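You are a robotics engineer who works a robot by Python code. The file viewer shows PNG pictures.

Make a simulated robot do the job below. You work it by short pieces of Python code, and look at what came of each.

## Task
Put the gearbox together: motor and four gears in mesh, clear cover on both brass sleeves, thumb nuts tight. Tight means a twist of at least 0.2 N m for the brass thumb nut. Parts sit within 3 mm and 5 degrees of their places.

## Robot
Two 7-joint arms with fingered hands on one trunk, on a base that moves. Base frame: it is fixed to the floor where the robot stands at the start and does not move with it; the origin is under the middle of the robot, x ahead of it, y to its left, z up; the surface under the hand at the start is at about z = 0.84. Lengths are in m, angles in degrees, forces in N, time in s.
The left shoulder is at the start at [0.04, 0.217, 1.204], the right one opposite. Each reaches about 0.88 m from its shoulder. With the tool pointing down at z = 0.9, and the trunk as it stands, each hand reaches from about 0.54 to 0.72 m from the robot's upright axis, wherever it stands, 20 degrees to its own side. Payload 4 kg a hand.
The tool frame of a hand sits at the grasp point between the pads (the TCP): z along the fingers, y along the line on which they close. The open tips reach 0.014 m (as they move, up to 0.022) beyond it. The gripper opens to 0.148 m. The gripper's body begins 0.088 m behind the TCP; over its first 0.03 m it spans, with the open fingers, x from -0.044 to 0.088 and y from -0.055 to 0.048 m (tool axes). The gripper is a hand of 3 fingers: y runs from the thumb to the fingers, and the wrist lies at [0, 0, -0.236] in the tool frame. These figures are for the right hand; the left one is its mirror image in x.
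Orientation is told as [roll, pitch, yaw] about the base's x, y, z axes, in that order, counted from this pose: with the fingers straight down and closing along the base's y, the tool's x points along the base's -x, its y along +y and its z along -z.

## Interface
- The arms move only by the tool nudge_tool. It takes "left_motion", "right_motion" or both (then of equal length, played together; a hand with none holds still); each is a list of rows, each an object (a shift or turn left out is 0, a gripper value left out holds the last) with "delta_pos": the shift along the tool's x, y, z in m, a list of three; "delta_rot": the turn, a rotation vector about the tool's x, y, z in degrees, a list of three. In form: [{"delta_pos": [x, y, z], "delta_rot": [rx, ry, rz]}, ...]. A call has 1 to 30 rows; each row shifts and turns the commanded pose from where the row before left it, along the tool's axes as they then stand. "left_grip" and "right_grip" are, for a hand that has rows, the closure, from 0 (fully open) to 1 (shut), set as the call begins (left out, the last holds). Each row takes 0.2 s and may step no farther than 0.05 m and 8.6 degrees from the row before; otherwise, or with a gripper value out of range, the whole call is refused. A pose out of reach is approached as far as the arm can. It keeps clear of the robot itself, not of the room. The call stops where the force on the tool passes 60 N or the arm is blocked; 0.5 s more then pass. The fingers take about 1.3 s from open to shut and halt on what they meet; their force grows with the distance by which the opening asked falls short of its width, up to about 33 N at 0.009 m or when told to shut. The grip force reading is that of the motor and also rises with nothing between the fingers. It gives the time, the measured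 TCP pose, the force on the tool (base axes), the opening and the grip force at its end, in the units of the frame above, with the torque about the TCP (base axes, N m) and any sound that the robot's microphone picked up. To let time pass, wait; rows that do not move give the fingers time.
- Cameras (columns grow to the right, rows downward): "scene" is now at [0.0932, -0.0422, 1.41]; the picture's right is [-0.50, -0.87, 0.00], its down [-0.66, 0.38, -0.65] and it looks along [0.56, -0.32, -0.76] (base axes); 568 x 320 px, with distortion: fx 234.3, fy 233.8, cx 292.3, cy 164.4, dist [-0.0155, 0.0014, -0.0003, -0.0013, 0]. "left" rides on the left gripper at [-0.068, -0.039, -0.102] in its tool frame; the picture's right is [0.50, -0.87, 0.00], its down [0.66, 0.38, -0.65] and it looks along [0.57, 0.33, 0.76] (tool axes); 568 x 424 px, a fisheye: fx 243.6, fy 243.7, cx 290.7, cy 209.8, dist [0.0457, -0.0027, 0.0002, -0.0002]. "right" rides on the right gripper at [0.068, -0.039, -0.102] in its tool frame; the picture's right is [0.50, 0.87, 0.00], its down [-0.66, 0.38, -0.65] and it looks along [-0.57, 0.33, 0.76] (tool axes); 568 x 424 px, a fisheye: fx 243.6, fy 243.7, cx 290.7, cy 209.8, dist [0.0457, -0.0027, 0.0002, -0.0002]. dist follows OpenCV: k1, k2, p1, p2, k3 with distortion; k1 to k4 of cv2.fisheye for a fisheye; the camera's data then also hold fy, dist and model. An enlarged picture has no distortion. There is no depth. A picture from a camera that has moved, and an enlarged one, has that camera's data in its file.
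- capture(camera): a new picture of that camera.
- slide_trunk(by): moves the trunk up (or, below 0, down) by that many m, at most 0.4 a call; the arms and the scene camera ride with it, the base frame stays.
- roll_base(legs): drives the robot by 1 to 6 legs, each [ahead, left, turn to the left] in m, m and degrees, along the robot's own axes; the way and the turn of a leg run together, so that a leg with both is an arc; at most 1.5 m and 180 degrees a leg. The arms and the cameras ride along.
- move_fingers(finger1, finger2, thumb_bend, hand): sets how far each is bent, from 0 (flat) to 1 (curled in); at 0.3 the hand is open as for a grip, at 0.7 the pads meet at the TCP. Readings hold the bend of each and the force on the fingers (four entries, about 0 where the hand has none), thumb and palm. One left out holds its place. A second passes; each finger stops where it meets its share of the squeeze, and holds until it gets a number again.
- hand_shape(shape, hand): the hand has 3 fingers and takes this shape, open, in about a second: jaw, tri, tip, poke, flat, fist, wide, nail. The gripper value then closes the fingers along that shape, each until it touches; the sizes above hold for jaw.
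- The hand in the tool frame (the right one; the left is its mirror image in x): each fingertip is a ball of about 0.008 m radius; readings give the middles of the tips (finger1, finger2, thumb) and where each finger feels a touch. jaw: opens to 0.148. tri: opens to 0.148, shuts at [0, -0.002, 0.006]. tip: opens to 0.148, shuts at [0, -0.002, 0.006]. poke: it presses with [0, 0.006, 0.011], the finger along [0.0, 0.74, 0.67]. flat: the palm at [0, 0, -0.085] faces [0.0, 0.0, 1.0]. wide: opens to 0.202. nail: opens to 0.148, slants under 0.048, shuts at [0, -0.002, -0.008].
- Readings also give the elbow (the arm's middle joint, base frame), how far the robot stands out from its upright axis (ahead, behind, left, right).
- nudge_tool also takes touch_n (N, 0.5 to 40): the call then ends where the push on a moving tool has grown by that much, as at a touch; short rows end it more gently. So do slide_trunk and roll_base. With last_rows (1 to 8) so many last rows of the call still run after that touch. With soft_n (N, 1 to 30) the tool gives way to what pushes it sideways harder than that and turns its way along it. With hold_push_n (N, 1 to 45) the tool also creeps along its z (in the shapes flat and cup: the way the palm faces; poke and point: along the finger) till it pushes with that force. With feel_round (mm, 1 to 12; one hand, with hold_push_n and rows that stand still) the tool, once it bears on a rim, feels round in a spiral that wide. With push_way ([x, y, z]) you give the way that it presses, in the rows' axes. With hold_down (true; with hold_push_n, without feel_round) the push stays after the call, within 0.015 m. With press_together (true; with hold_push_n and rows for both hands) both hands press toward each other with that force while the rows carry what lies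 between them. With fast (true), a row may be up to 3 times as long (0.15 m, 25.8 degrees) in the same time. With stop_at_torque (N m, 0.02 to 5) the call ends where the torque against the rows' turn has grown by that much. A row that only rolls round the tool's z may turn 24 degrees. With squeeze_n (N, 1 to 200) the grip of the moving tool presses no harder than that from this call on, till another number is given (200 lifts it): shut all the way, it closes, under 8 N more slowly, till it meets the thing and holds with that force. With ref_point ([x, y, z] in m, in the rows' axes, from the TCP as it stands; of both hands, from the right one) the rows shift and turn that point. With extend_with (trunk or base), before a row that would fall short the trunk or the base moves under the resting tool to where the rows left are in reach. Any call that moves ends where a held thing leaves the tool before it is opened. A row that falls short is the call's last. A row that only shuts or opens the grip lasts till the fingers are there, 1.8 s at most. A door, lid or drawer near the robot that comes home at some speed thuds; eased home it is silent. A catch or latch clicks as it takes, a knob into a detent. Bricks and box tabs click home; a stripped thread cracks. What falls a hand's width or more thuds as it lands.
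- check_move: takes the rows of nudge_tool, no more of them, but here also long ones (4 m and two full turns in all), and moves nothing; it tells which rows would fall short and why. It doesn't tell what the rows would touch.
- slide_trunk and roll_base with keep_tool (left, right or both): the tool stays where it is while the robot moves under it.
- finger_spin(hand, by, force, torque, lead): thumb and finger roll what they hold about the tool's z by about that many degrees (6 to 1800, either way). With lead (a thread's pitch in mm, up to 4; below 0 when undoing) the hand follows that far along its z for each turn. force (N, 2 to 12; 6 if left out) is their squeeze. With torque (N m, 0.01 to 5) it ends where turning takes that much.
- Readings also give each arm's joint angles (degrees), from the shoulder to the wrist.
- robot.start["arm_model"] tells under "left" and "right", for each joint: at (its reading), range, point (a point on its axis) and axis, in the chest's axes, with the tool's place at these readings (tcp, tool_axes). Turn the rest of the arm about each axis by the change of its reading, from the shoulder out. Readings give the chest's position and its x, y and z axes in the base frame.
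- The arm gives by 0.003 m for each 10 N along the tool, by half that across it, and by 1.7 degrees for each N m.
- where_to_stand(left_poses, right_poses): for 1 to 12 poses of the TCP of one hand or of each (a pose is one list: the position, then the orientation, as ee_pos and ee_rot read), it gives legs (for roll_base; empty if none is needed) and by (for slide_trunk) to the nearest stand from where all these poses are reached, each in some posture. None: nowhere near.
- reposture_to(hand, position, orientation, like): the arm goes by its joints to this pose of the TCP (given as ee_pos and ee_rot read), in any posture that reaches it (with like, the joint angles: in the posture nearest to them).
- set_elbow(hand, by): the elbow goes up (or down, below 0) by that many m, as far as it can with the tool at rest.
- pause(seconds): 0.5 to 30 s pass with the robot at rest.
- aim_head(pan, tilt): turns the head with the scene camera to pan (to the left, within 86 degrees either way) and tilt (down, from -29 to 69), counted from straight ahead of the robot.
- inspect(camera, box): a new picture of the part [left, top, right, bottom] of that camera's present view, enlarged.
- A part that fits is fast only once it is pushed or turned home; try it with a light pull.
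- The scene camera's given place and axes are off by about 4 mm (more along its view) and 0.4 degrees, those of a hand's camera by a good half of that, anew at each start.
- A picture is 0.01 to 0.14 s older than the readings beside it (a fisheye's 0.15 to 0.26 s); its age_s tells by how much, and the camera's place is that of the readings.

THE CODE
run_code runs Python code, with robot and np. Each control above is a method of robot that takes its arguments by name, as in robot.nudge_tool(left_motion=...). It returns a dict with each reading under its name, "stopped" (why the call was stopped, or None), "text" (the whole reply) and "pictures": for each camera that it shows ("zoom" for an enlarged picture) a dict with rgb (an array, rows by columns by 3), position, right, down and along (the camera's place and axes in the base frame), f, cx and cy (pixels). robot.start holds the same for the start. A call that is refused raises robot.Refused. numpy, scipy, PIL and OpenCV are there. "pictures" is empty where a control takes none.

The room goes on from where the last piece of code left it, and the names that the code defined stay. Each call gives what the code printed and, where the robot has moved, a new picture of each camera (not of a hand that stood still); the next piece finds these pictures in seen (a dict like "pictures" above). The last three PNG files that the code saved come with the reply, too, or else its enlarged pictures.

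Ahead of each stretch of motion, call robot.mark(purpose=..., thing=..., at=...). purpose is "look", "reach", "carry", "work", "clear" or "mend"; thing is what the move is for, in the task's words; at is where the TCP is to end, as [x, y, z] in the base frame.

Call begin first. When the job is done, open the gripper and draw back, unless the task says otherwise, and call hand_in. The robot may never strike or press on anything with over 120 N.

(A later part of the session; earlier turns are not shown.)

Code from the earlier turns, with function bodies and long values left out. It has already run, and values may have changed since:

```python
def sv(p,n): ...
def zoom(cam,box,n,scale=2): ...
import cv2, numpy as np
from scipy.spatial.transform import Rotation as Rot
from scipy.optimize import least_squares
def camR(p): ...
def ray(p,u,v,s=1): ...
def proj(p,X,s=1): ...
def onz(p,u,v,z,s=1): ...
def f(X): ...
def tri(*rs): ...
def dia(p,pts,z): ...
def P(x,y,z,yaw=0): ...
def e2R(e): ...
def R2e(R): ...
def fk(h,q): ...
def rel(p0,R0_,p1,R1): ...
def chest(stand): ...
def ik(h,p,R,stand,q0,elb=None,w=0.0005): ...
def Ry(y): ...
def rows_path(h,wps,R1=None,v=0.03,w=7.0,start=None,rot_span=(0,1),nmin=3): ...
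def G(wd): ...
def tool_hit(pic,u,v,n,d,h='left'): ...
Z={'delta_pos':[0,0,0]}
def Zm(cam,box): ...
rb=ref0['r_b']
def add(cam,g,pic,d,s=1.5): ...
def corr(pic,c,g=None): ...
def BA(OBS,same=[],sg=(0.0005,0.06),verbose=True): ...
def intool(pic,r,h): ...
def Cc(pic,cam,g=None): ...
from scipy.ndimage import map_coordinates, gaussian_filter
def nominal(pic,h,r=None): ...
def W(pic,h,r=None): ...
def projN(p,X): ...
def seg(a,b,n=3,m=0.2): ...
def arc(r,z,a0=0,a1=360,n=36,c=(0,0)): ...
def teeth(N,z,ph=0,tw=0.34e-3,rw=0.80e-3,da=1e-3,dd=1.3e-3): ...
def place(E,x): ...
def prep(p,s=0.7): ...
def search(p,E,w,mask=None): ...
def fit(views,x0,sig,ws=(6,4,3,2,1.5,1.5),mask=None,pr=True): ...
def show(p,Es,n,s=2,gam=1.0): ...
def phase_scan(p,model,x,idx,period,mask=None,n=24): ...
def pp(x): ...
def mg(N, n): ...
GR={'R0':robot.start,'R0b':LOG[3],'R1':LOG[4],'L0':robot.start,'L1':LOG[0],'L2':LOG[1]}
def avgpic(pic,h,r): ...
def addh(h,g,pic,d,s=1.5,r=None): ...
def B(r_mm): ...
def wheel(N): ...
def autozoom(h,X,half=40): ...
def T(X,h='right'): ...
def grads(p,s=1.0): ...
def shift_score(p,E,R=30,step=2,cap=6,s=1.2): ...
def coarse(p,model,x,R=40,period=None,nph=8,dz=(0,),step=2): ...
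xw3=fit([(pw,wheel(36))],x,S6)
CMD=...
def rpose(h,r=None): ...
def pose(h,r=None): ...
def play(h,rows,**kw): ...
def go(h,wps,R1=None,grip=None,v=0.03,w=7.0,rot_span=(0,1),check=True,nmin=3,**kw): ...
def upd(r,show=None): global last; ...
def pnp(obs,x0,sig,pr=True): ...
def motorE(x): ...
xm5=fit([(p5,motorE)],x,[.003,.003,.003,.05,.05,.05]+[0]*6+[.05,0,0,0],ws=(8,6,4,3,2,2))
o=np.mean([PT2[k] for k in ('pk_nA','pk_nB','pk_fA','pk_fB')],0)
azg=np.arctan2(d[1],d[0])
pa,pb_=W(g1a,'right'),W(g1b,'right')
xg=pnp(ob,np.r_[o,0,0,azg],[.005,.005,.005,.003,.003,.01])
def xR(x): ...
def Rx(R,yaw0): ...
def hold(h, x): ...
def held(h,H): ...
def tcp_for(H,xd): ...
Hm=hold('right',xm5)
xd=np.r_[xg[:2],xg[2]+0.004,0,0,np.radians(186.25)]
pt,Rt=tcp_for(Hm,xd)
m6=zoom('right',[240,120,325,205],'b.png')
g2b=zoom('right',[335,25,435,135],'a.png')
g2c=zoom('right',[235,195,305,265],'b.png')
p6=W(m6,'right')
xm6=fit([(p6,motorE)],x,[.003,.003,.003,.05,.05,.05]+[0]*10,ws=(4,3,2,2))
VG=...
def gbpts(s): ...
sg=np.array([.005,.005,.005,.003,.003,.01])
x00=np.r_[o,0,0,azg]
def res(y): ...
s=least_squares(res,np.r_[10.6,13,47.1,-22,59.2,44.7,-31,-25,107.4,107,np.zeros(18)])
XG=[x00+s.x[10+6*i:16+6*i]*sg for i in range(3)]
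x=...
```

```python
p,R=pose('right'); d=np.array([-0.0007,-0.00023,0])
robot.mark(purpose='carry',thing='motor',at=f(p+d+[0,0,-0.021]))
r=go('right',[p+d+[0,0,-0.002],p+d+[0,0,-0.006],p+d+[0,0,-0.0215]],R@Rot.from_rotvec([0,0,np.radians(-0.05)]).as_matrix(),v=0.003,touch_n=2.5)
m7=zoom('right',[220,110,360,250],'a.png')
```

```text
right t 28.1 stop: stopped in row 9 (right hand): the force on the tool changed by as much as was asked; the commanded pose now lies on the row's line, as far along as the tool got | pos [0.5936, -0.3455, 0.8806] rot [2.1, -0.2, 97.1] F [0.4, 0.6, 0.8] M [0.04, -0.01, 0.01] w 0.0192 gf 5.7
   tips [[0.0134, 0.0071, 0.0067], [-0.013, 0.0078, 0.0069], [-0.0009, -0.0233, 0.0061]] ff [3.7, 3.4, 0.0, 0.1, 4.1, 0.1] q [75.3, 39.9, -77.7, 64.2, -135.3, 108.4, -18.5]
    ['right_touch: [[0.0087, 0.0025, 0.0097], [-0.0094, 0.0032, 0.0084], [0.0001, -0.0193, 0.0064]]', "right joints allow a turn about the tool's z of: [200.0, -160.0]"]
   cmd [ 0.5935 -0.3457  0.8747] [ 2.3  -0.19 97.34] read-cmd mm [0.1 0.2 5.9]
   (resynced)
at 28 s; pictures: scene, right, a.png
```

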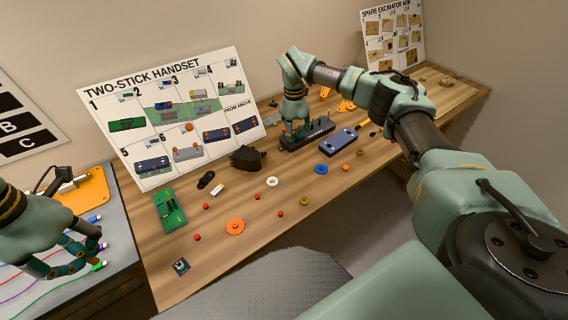

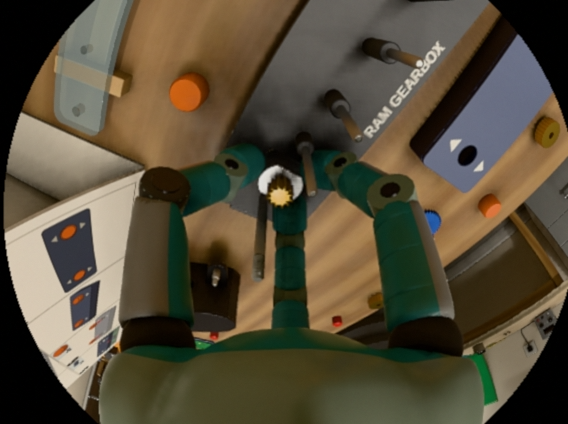

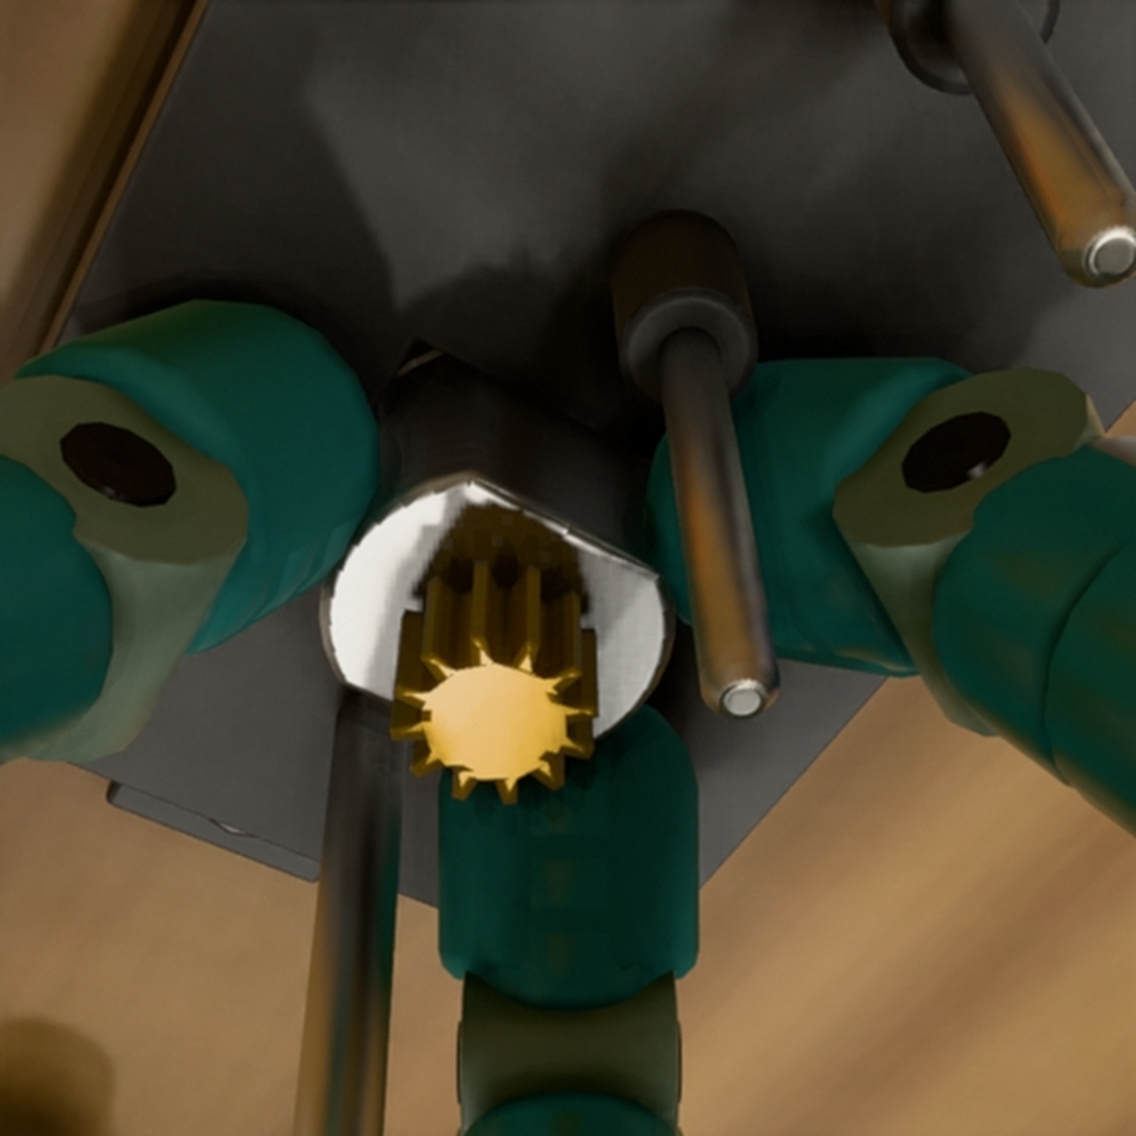

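```python
robot.mark(purpose='clear',thing='motor',at=f(pose('right')[0]))
r=upd(robot.move_fingers(finger1=B(19),finger2=B(19),thumb_bend=B(30),hand='right'),'right')
m8=zoom('right',[220,110,360,250],'a.png')
p8=W(m8,'right'); x=xm5.copy(); x[:6]=np.r_[XG[1][:2],0.847,0,0,np.radians(186.4)]
x=coarse(p8,motorE,x,30)
xm8=fit([(p8,motorE)],x,[.003,.003,.003,.05,.05,.05]+[0]*10,ws=(4,3,2,2)); print(pp(xm8)[:6]); show(p8,motorE(xm8),'a.png',gam=0.7)
```

```text
right t 29.5 stop: None | pos [0.5937, -0.345, 0.8807] rot [2.1, -0.2, 97.1] F [-0.1, 0.4, 1.0] M [-0.02, -0.01, 0.01] w 0.0269 gf 0.0
   tips [[0.0149, 0.0085, 0.0065], [-0.0143, 0.0077, 0.0071], [-0.0002, -0.0306, 0.0064]] ff [0.2, 0.3, 0.0, 0.1, 1.2, 0.1] q [75.3, 39.8, -77.7, 64.2, -135.3, 108.4, -18.5]
    ['right_mean force: [0.19, 0.51, 0.71]', 'right_touch: [-, -, [0.0024, -0.0337, 0.0157]]']
  n 119 of 145 med|e| px 0.43 inl 0.7 sd [0.12 0.09 0.15 2.4  3.46 5.08 0.   0.   0.   0.   0.   0.   0.   0.   0.   0.  ]
('xyz', [598.14, -343.95, 846.42], 'tilt', [0.19, 0.71], 'yaw', 192.41)
at 30 s; pictures: scene, right, a.png
```

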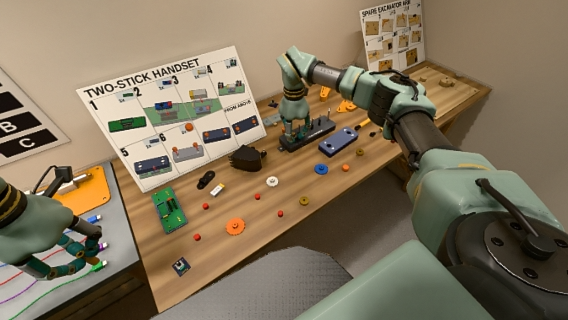

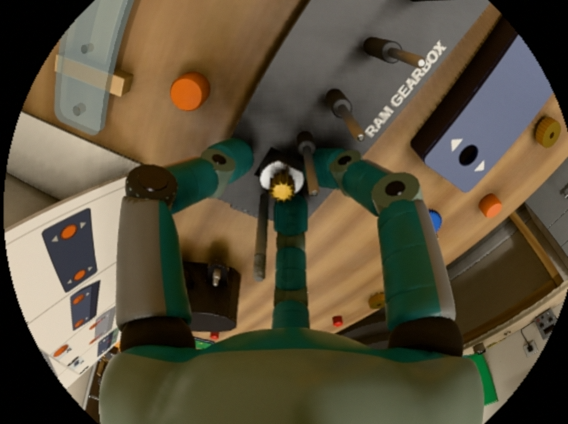

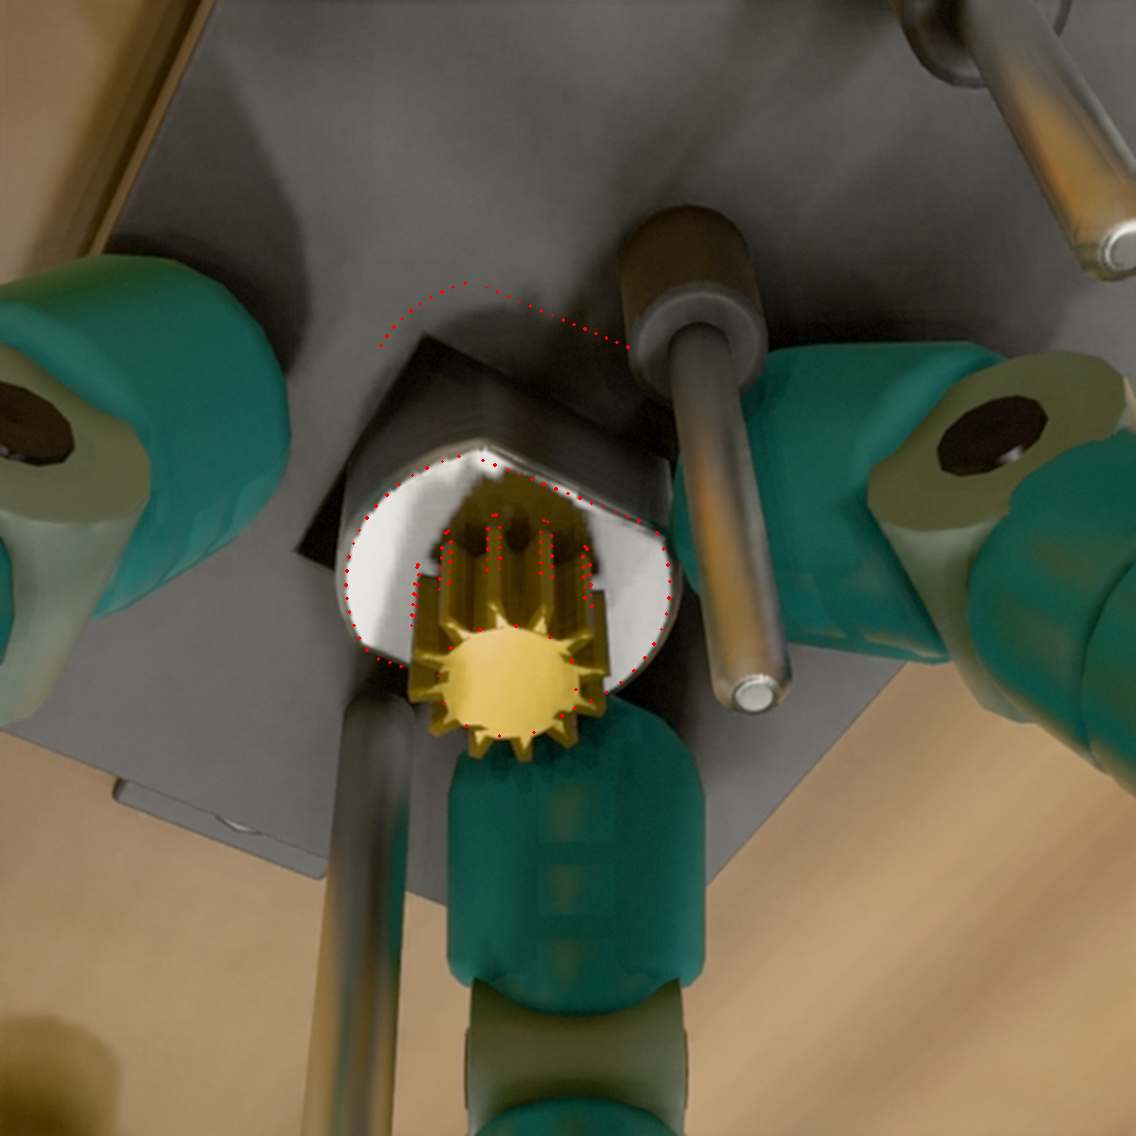

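```python
C=np.array([onz(p8,u,v,xm8[2]+0.026,2) for u,v in [(483,452),(667,540),(362,645)]]); print((C[1]+C[2])/2,np.degrees(np.arctan2(*(C[1]-C[0])[1::-1]))%360,np.degrees(np.arctan2(*(C[1]-C[2])[1::-1]))%360-52.7)
for z in (0.034,0.035,0.036):
    Pp=np.array([onz(p8,u,v,xm8[2]+z,2) for u,v in [(478,755),(523,758),(568,743),(600,713),(495,606),(546,606),(452,619),(589,632),(437,733),(413,697)]])
    A=np.c_[2*Pp[:,:2],np.ones(len(Pp))]; s_=np.linalg.lstsq(A,(Pp[:,:2]**2).sum(1),rcond=None)[0]; cc=s_[:2]
    print(z,cc,np.sqrt(s_[2]+cc@cc),np.round(np.degrees(np.arctan2(Pp[:,1]-cc[1],Pp[:,0]-cc[0]))%30,1))
def bossE(i):
    X=[.024,.051,.082,.116][i]
    return lambda x: place(arc(x[7],x[6],n=40,c=(X,0)),x)
for i,pic,xx,h in [(0,pa,XG[0],.013),(1,pa,XG[0],.019),(2,pb_,XG[0],.025),(0,p6,XG[1],.013),(2,W(g2b,'right'),XG[1],.025)]:
    x=fit([(pic,bossE(i))],np.r_[xx,h,.0045],[0]*6+[.002,.0005],ws=(6,4,3,2),pr=False); print(i,x[6:]*1000)
show(pb_,[bossE(2)(np.r_[XG[0],.025,.0045]),bossE(1)(np.r_[XG[0],.019,.0045]),bossE(3)(np.r_[XG[0],.031,.0045]),bossE(2)(np.r_[XG[0],.0,.0045])],'a.png')
```

```text
[ 0.5983 -0.3441  0.8724] 187.4220466093673 186.00666425200274
0.034 [ 0.5971 -0.3424] 0.006927163167230914 [16.  13.4 13.3 13.4 15.1 16.1 11.7 15.7 16.2 15.8]
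0.035 [ 0.5976 -0.343 ] 0.006859530512611597 [16.  13.4 13.3 13.4 15.1 16.1 11.7 15.7 16.2 15.8]
0.036 [ 0.598  -0.3437] 0.006791897857993984 [16.  13.4 13.3 13.4 15.1 16.1 11.7 15.7 16.2 15.8]
0 [13.0623  4.1981]
1 [19.488   4.2043]
2 [25.2383  4.215 ]
0 [12.5102  4.2047]
2 [25.9622  4.4234]
at 30 s; pictures: a.png
```

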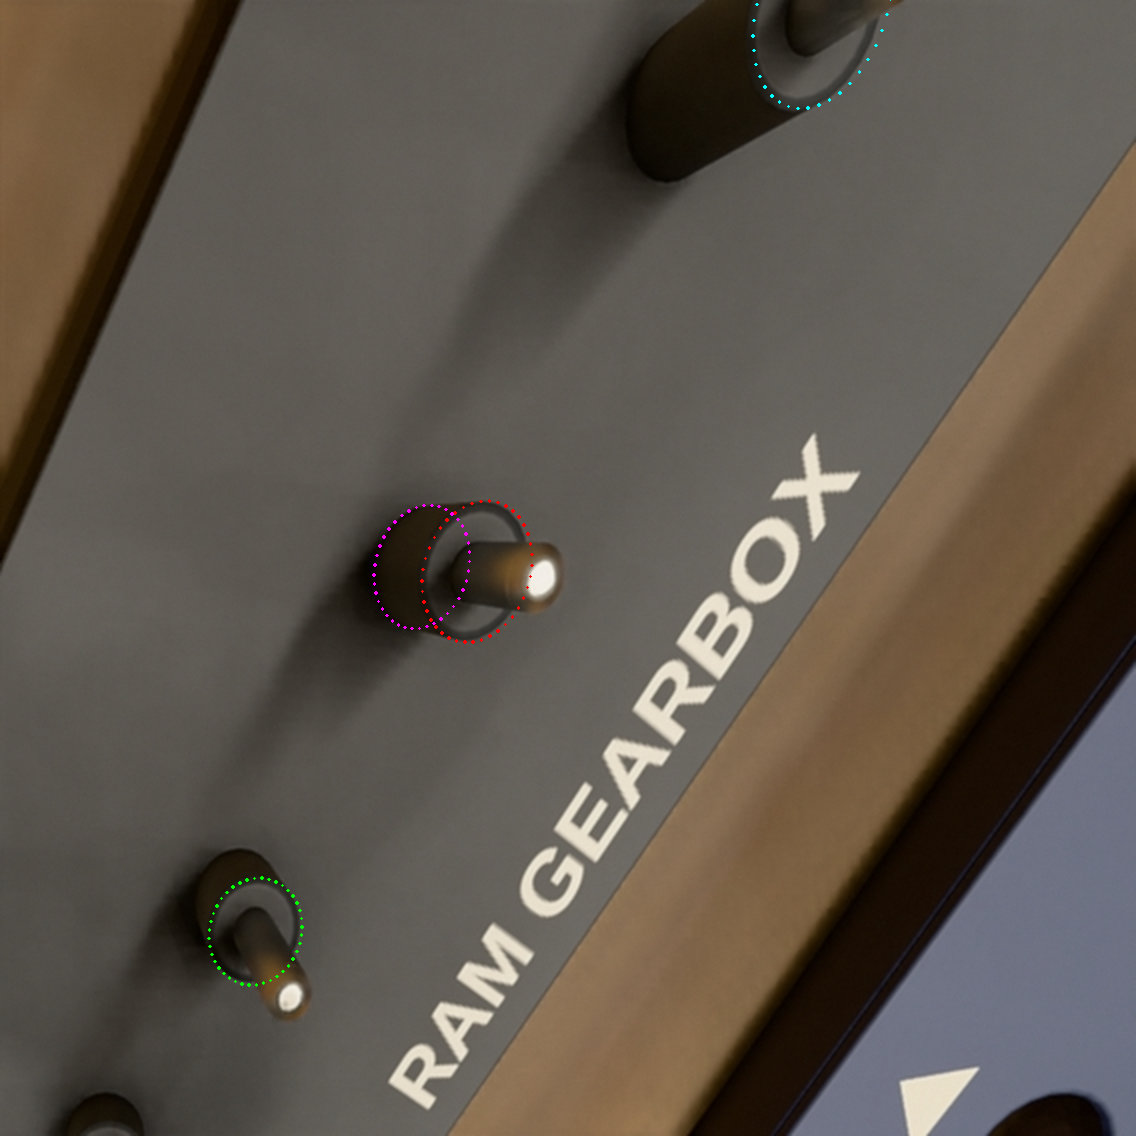

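```python
PH={'motor':14.7}
p,R=pose('right')
robot.mark(purpose='reach',thing='white gear',at=[0.4844,-0.2047,0.895])
r=go('right',[p+[0,0,0.03],p+[0,0,0.064],[0.56,-0.315,0.965],[0.50,-0.225,0.935],[0.4844,-0.2047,0.895]],Ry(95.1),v=0.025,rot_span=(0.3,0.9))
def gearfit(h,N,x0,half=45,n=None,R=40,period=True,tilt=0.02,name='a.png',mask=None,dz=(0,),gam=1.0):
    pic=W(autozoom(h,x0[:3],half),h)
    x=coarse(pic,wheel(N),x0[:6],R,2*np.pi/N if period else None,dz=dz)
    x=fit([(pic,wheel(N))],x,[.003,.003,.003,tilt,tilt,.05],mask=mask); print(pp(x)[:6]); show(pic,wheel(N)(x),name,gam=gam); return x,pic
xw4,pw4=gearfit('right',36,xw3)
```

```text
right t 33.6 stop: None | pos [0.4841, -0.2051, 0.895] rot [0.4, -0.2, 95.6] F [-0.1, 0.6, 0.2] M [0.02, -0.03, -0.02] w 0.0282 gf 0.0
   tips [[0.0162, 0.011, 0.0055], [-0.017, 0.0096, 0.0068], [-0.0001, -0.0304, 0.0063]] ff [0.0, 0.0, 0.0, 0.0, 0.1, 0.0] q [70.5, 40.9, -75.3, 104.5, -142.9, 117.1, 16.2]
    ["right joints allow a turn about the tool's z of: [170.0, -210.0]"]
   cmd [ 0.4844 -0.2047  0.895 ] [ 0.   0.  95.1] read-cmd mm [-0.3 -0.4  0. ]
  n 207 of 216 med|e| px 0.1 inl 0.99 sd [0.03 0.04 0.09 1.52 1.53 0.5 ]
('xyz', [484.83, -203.9, 841.88], 'tilt', [-0.1, -0.47], 'yaw', 11.12)
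at 34 s; pictures: scene, right, a.png
```

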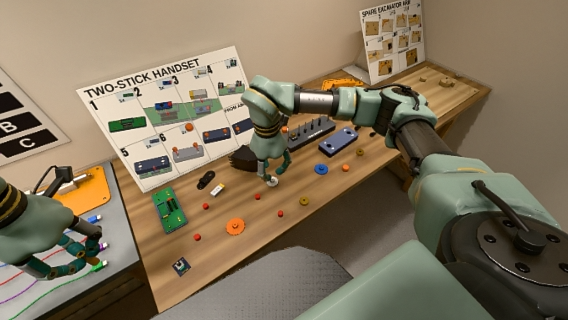

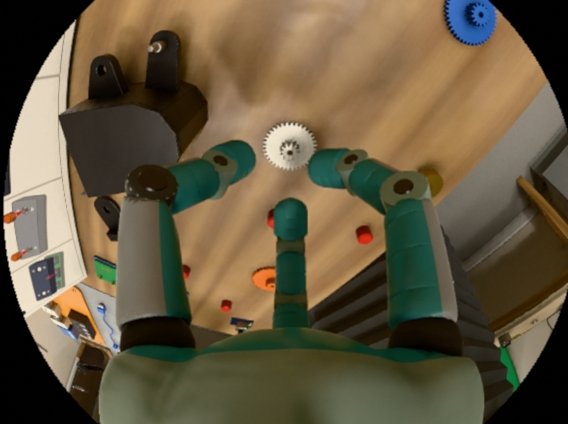

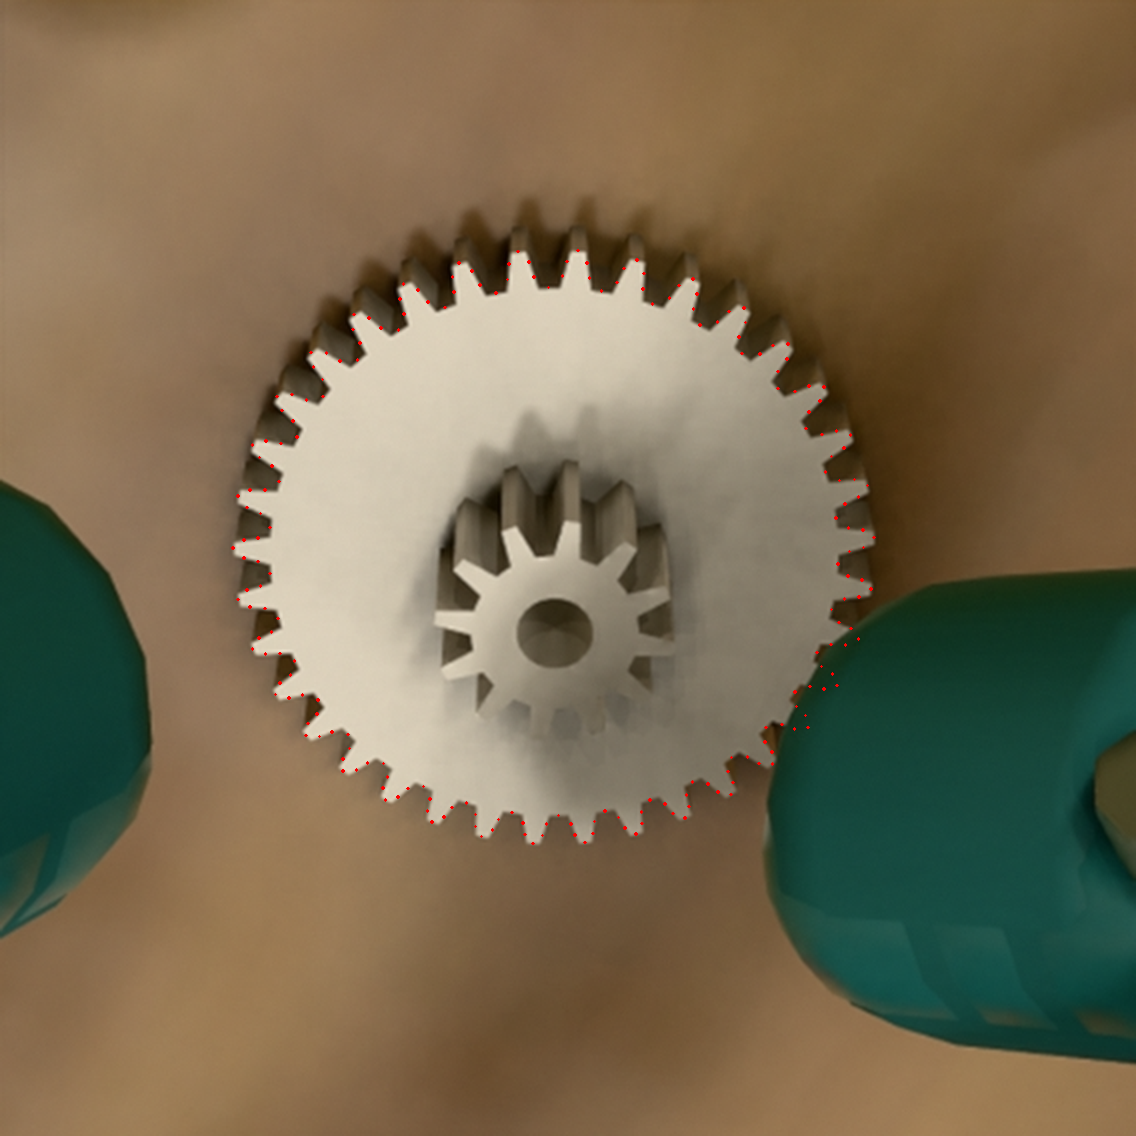

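```python
def level(h,x,k=0.85,dyaw=0):
    """the thing x is known to lie level: correct the believed hand orientation"""
    H=hold(h,x); p,R=CMD[h]; CMD[h]=(p,Rot.from_rotvec([-k*x[3],-k*x[4],np.radians(dyaw)]).as_matrix()@R); return held(h,H)
xw4=level('right',xw4,dyaw=0.4); print(pp(xw4),R2e(CMD['right'][1]))
def play(h,rows,**kw):
    r=robot.nudge_tool(**{h+'_motion':rows},**kw)
    p,R=CMD[h]; path=[(p,R)]
    for w in rows:
        p=p+R@np.array(w.get('delta_pos',[0,0,0.])); R=R@Rot.from_rotvec(w.get('delta_rot',[0,0,0.]),degrees=True).as_matrix(); path.append((p,R))
    CMD[h]=(p,R); upd(r,h); pr,Rr=rpose(h)
    print('   cmd',np.round(p,4),np.round(R2e(R),2),'read-cmd mm',np.round(1000*(pr-p),1))
    if r['stopped']:
        best=(9,)
        for (a,Ra),(b,Rb) in zip(path[:-1],path[1:]):
            rv=Rot.from_matrix(Ra.T@Rb).as_rotvec()
            for t in np.linspace(0,1,21):
                q=a+t*(b-a); Rq=Ra@Rot.from_rotvec(t*rv).as_matrix(); e=np.linalg.norm(q-pr)+0.1*Rot.from_matrix(Rq.T@Rr).magnitude()
                if e<best[0]: best=(e,q,Rq)
        CMD[h]=best[1:]; print('   stopped on the line at',np.round(best[1],4),np.round(R2e(best[2]),2))
    elif 'hold_push_n' in kw or 'soft_n' in kw: CMD[h]=(pr,R)
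    return r
pt=xw4[:3]+[0,0,0.0165]
robot.mark(purpose='reach',thing='white gear',at=f(pt))
r=go('right',[pt+[0,0,0.015],pt],Ry(95.1),grip=G(0.017),v=0.006,rot_span=(0,0.5),touch_n=2,squeeze_n=7.5)
xw5,pw5=gearfit('right',36,xw4,half=55,period=False); print(T(xw5[:3]))
```

```text
('xyz', [484.45, -203.82, 841.88], 'tilt', [-0.01, -0.07], 'yaw', 11.52, 'rest', []) [ 0.3937 -0.1239 95.4996]
right t 35.8 stop: None | pos [0.4844, -0.2037, 0.859] rot [0.0, 0.2, 95.2] F [-0.3, -0.2, 1.1] M [-0.02, -0.01, 0.0] w 0.0178 gf 0.1
   tips [[0.0138, 0.0082, 0.0057], [-0.0147, 0.0081, 0.0063], [-0.0005, -0.0163, 0.0065]] ff [0.7, 0.2, 0.0, 0.0, 0.0, 0.0] q [66.4, 40.2, -75.9, 102.9, -145.1, 113.0, 17.9]
    ['right_touch: [[0.012, 0.0089, 0.0149], -, -]', "right joints allow a turn about the tool's z of: [170.0, -210.0]"]
   cmd [ 0.4844 -0.2038  0.8584] [ 0.   0.  95.1] read-cmd mm [-0.   0.1  0.6]
  n 104 of 216 med|e| px 0.11 inl 0.88 sd [0.05 0.07 0.14 2.07 2.04 0.66]
('xyz', [484.72, -204.35, 842.37], 'tilt', [0.16, 0.05], 'yaw', 11.62)
[ 0.55 -0.23 16.01]
at 36 s; pictures: scene, right, a.png
```

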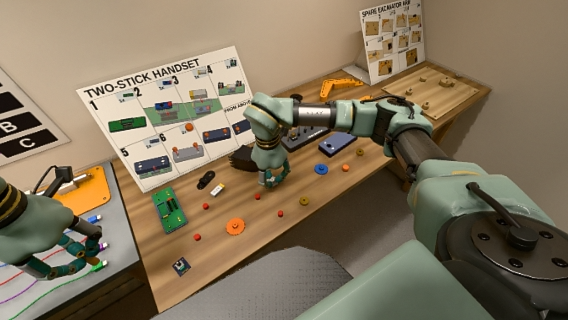

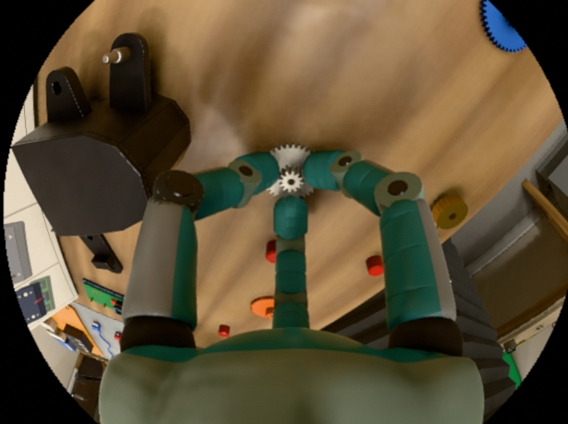

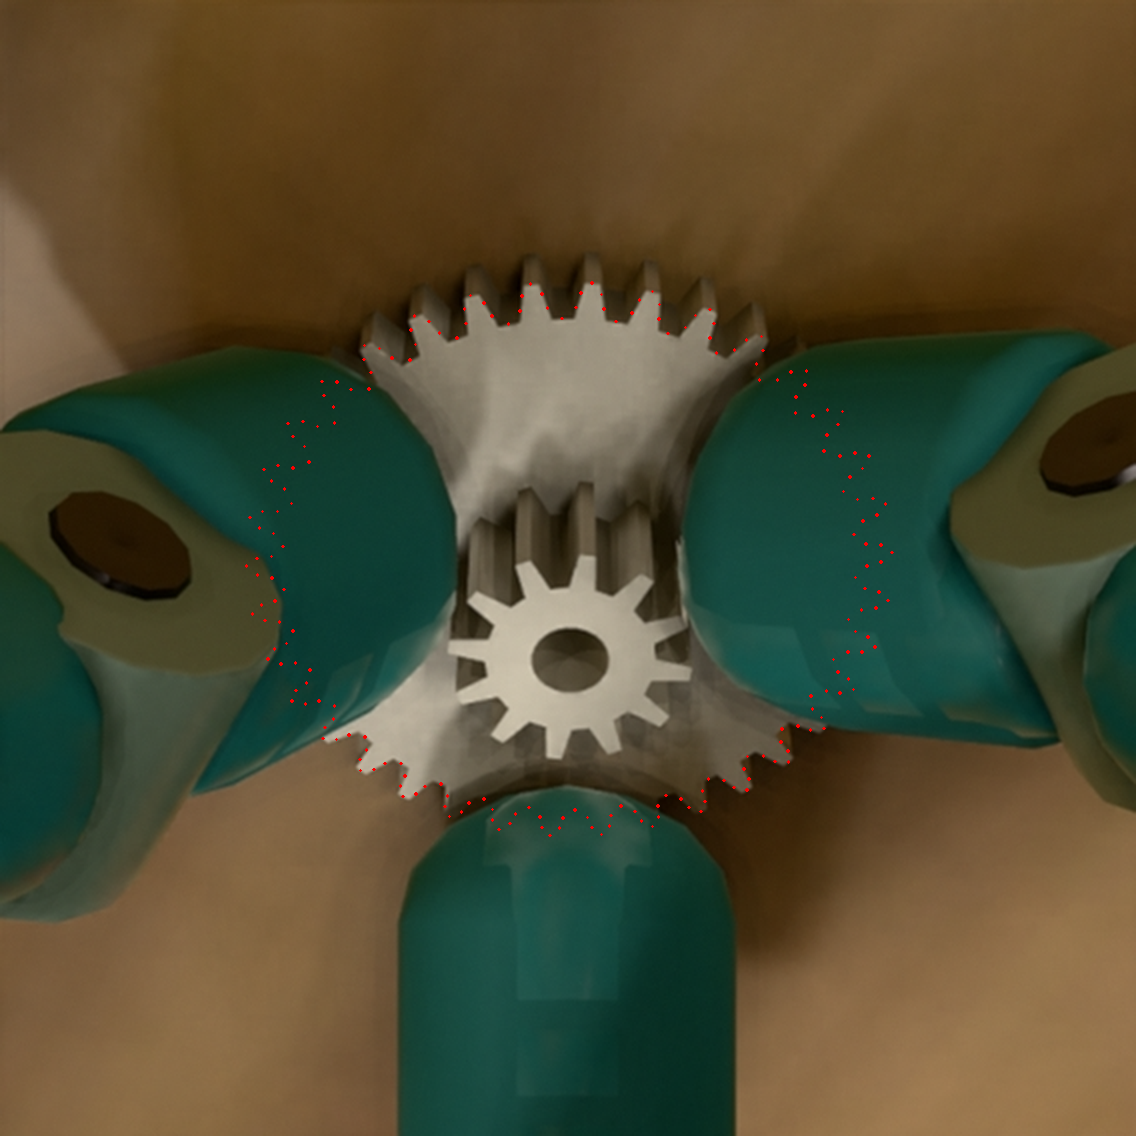

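```python
r=play('right',[{'delta_pos':[0,0,0.0007]},Z],right_grip=1.0,squeeze_n=7.5)
def nofinger(p,u):
    g=prep(p); o=[]
    for dx,dy in [(0,0),(3,0),(-3,0),(0,3),(0,-3)]:
        R_,G_,B_=[map_coordinates(a,[u[:,1]+dy,u[:,0]+dx],order=1,mode='nearest') for a in g]
        o.append((G_>1.12*R_+2)&(G_>0.97*B_))
    return 1.0-np.any(o,0)
xw6,pw6=gearfit('right',36,xw5,half=55,period=False,mask=nofinger,tilt=0.05); print(T(xw6[:3]))
```

```text
right t 36.8 stop: None | pos [0.4845, -0.2037, 0.8588] rot [-0.1, 0.2, 95.2] F [0.7, 0.4, 2.7] M [0.0, 0.01, 0.01] w 0.0083 gf 7.8
   tips [[0.0096, 0.006, 0.0048], [-0.0105, 0.0063, 0.0044], [-0.0005, -0.0114, 0.0055]] ff [5.6, 5.5, 0.0, 0.0, 6.3, 0.0] q [66.3, 40.2, -75.9, 102.9, -145.2, 112.9, 17.9]
    ['right_touch: [[0.0043, 0.003, 0.0074], [-0.0045, 0.0025, 0.0067], [0.0006, -0.0068, 0.0071]]', "right joints allow a turn about the tool's z of: [170.0, -210.0]"]
   cmd [ 0.4844 -0.2038  0.8577] [ 0.   0.  95.1] read-cmd mm [0.1 0.1 1.1]
  n 62 of 216 med|e| px 0.08 inl 0.98 sd [0.07 0.09 0.19 3.01 3.18 1.13]
('xyz', [484.46, -203.66, 842.74], 'tilt', [0.12, 0.01], 'yaw', 12.04)
[-0.16 -0.03 14.94]
at 37 s; pictures: scene, right, a.png
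```

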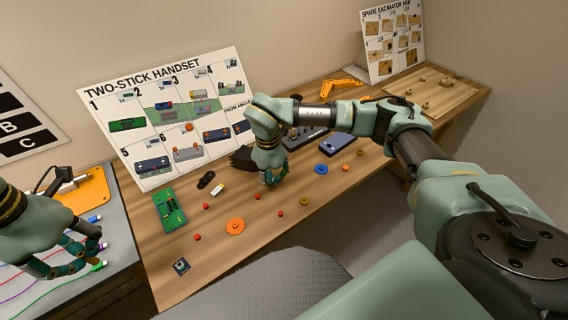

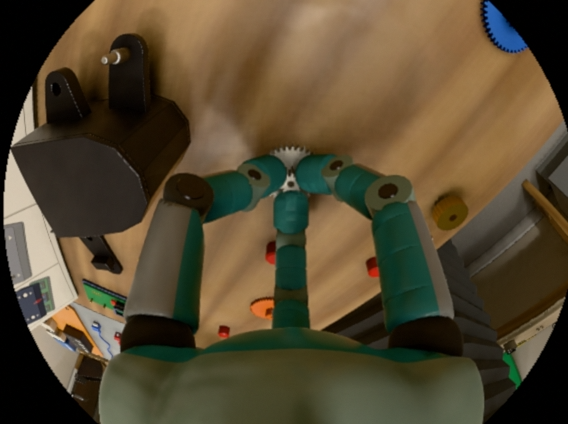

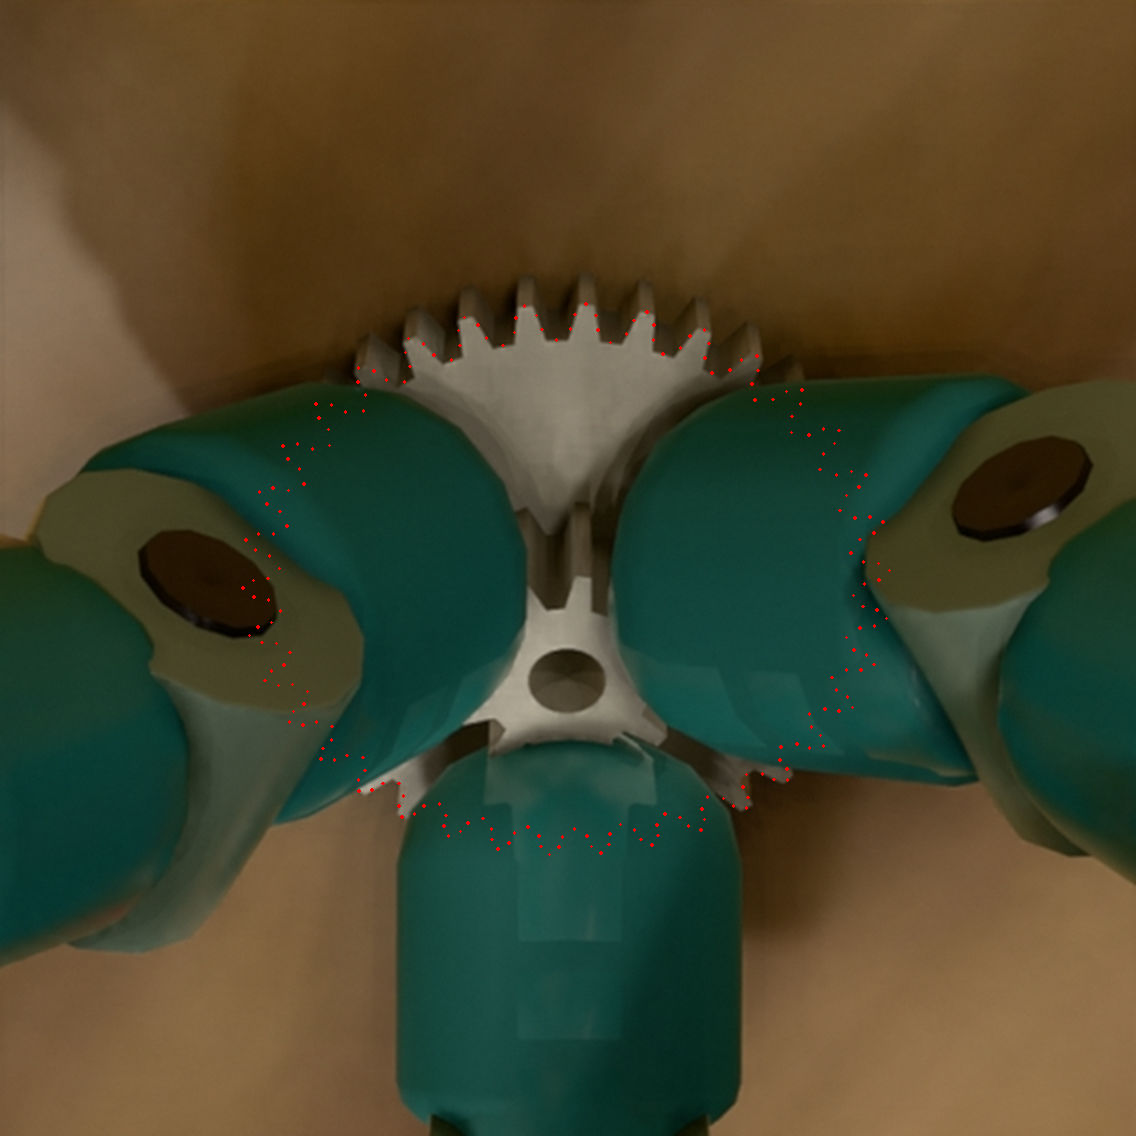

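```python
Hw=hold('right',xw6)
p,R=pose('right')
robot.mark(purpose='carry',thing='white gear',at=[0.6015,-0.3677,0.942])
r=go('right',[p+[0,0,0.015]],v=0.006)
xw7,pw7=gearfit('right',36,held('right',Hw),half=55,period=False,mask=nofinger,tilt=0.05); print(T(xw7[:3]))
```

```text
right t 38.1 stop: stopped in row 4 (right hand): the held thing left the tool; the commanded pose is now the measured one | pos [0.483, -0.2044, 0.8692] rot [0.0, 0.2, 95.2] F [0.1, 0.3, -1.0] M [-0.01, 0.0, 0.01] w 0.0 gf 3.9
   tips [[0.0067, 0.004, 0.0075], [-0.0064, 0.0042, 0.0067], [0.0007, -0.0081, 0.0068]] ff [0.0, 0.1, 0.0, 0.0, 0.0, 0.0] q [67.5, 40.5, -75.9, 103.7, -144.6, 114.0, 17.9]
    ["right joints allow a turn about the tool's z of: [170.0, -210.0]"]
   cmd [ 0.4844 -0.2038  0.8727] [ 0.   0.  95.1] read-cmd mm [-1.4 -0.6 -3.5]
   stopped on the line at [ 0.4844 -0.2038  0.8691] [ 0.   0.  95.1]
  n 34 of 216 med|e| px 0.39 inl 0.74 sd [0.08 0.1  0.22 6.71 6.64 3.18]
('xyz', [487.81, -207.37, 853.47], 'tilt', [-0.54, 1.74], 'yaw', 11.71)
[ 3.84 -3.04 15.67]
at 38 s; pictures: scene, right, a.png
```

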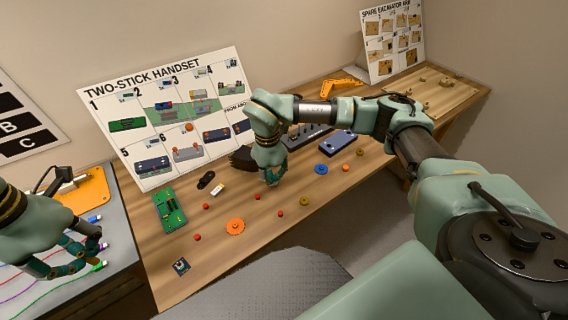

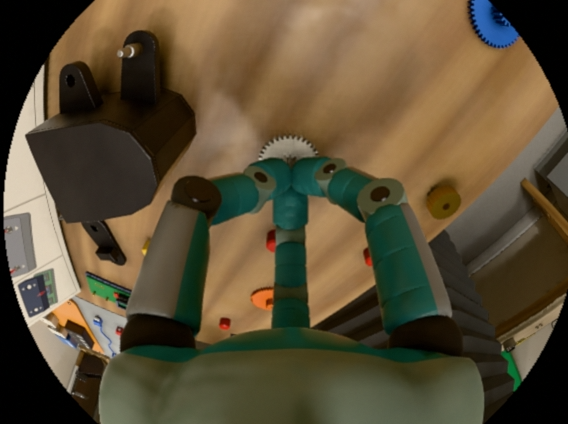

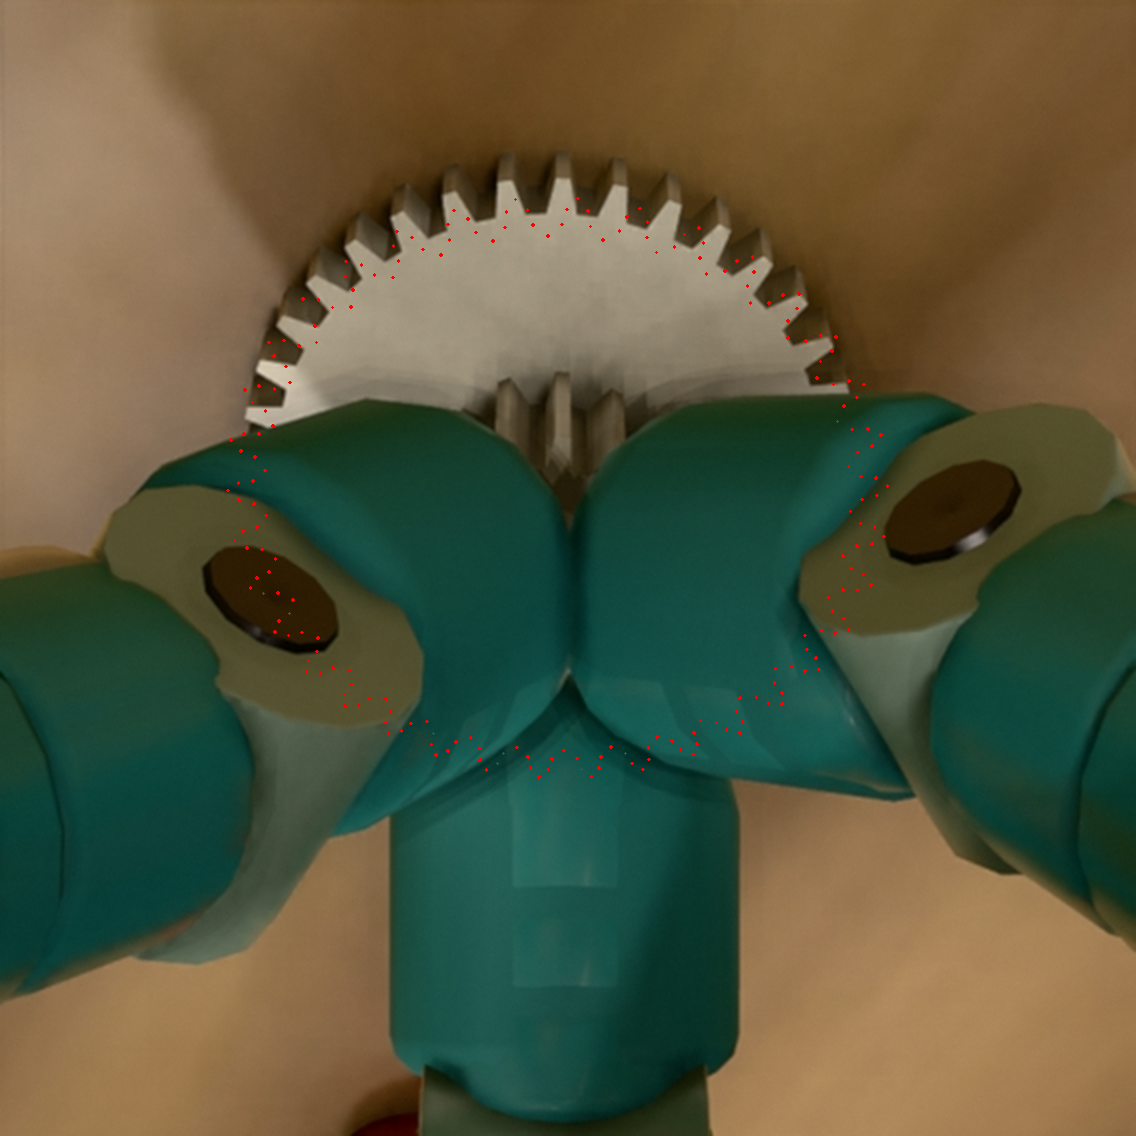

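```python
CMD['right']=(np.array([0.4842,-0.2039,0.869]),CMD['right'][1])
p,R=pose('right')
robot.mark(purpose='mend',thing='white gear',at=[0.4842,-0.2039,0.92])
r=go('right',[[0.4842,-0.2039,0.92]],v=0.02)
r=upd(robot.hand_shape(shape='nail',hand='right'),'right')
r=go('right',[[0.4842,-0.2039,0.912]],grip=G(0.024),v=0.002,nmin=6)
n1=zoom('right',[190,100,390,300],'a.png')
n2=zoom('scene',[240,140,300,195],'b.png')
```

```text
right t 39.5 stop: None | pos [0.4831, -0.2048, 0.9182] rot [0.0, 0.2, 95.2] F [0.4, -0.5, -0.2] M [-0.03, 0.0, 0.0] w 0.0 gf 7.2
   tips [[0.0061, 0.0042, 0.0064], [-0.0057, 0.0037, 0.006], [0.0004, -0.0061, 0.0065]] ff [0.1, 0.0, 0.0, 0.0, 0.1, 0.0] q [73.6, 41.3, -75.7, 105.9, -141.6, 119.0, 17.0]
    ["right joints allow a turn about the tool's z of: [170.0, -210.0]"]
   cmd [ 0.4842 -0.2039  0.92  ] [ 0.   0.  95.1] read-cmd mm [-1.1 -0.9 -1.8]
right t 40.4 stop: None | pos [0.4834, -0.2044, 0.9179] rot [0.0, 0.2, 95.2] F [-0.2, 0.4, -0.2] M [-0.02, 0.01, -0.02] w 0.1384 gf 0.0
   tips [[0.0654, 0.0383, 0.008], [-0.0654, 0.0389, 0.0078], [-0.0002, -0.078, 0.0071]] ff [0.0, 0.0, 0.0, 0.0, 0.0, 0.0] q [73.6, 41.2, -75.7, 105.8, -141.6, 119.0, 17.0]
right t 44.3 stop: None | pos [0.4834, -0.204, 0.912] rot [0.0, 0.2, 95.2] F [-0.3, -0.3, 0.1] M [-0.02, 0.0, 0.0] w 0.024 gf 0.0
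   tips [[0.0168, 0.0092, -0.0083], [-0.0167, 0.0105, -0.0079], [-0.0008, -0.0202, -0.0077]] ff [0.0, 0.0, 0.0, 0.1, 0.0, 0.1] q [72.8, 41.1, -75.8, 105.7, -142.0, 118.3, 17.3]
    ["right joints allow a turn about the tool's z of: [170.0, -210.0]"]
   cmd [ 0.4842 -0.2039  0.912 ] [ 0.   0.  95.1] read-cmd mm [-0.8 -0.1  0. ]
at 44 s; pictures: scene, right, a.png, b.png
```

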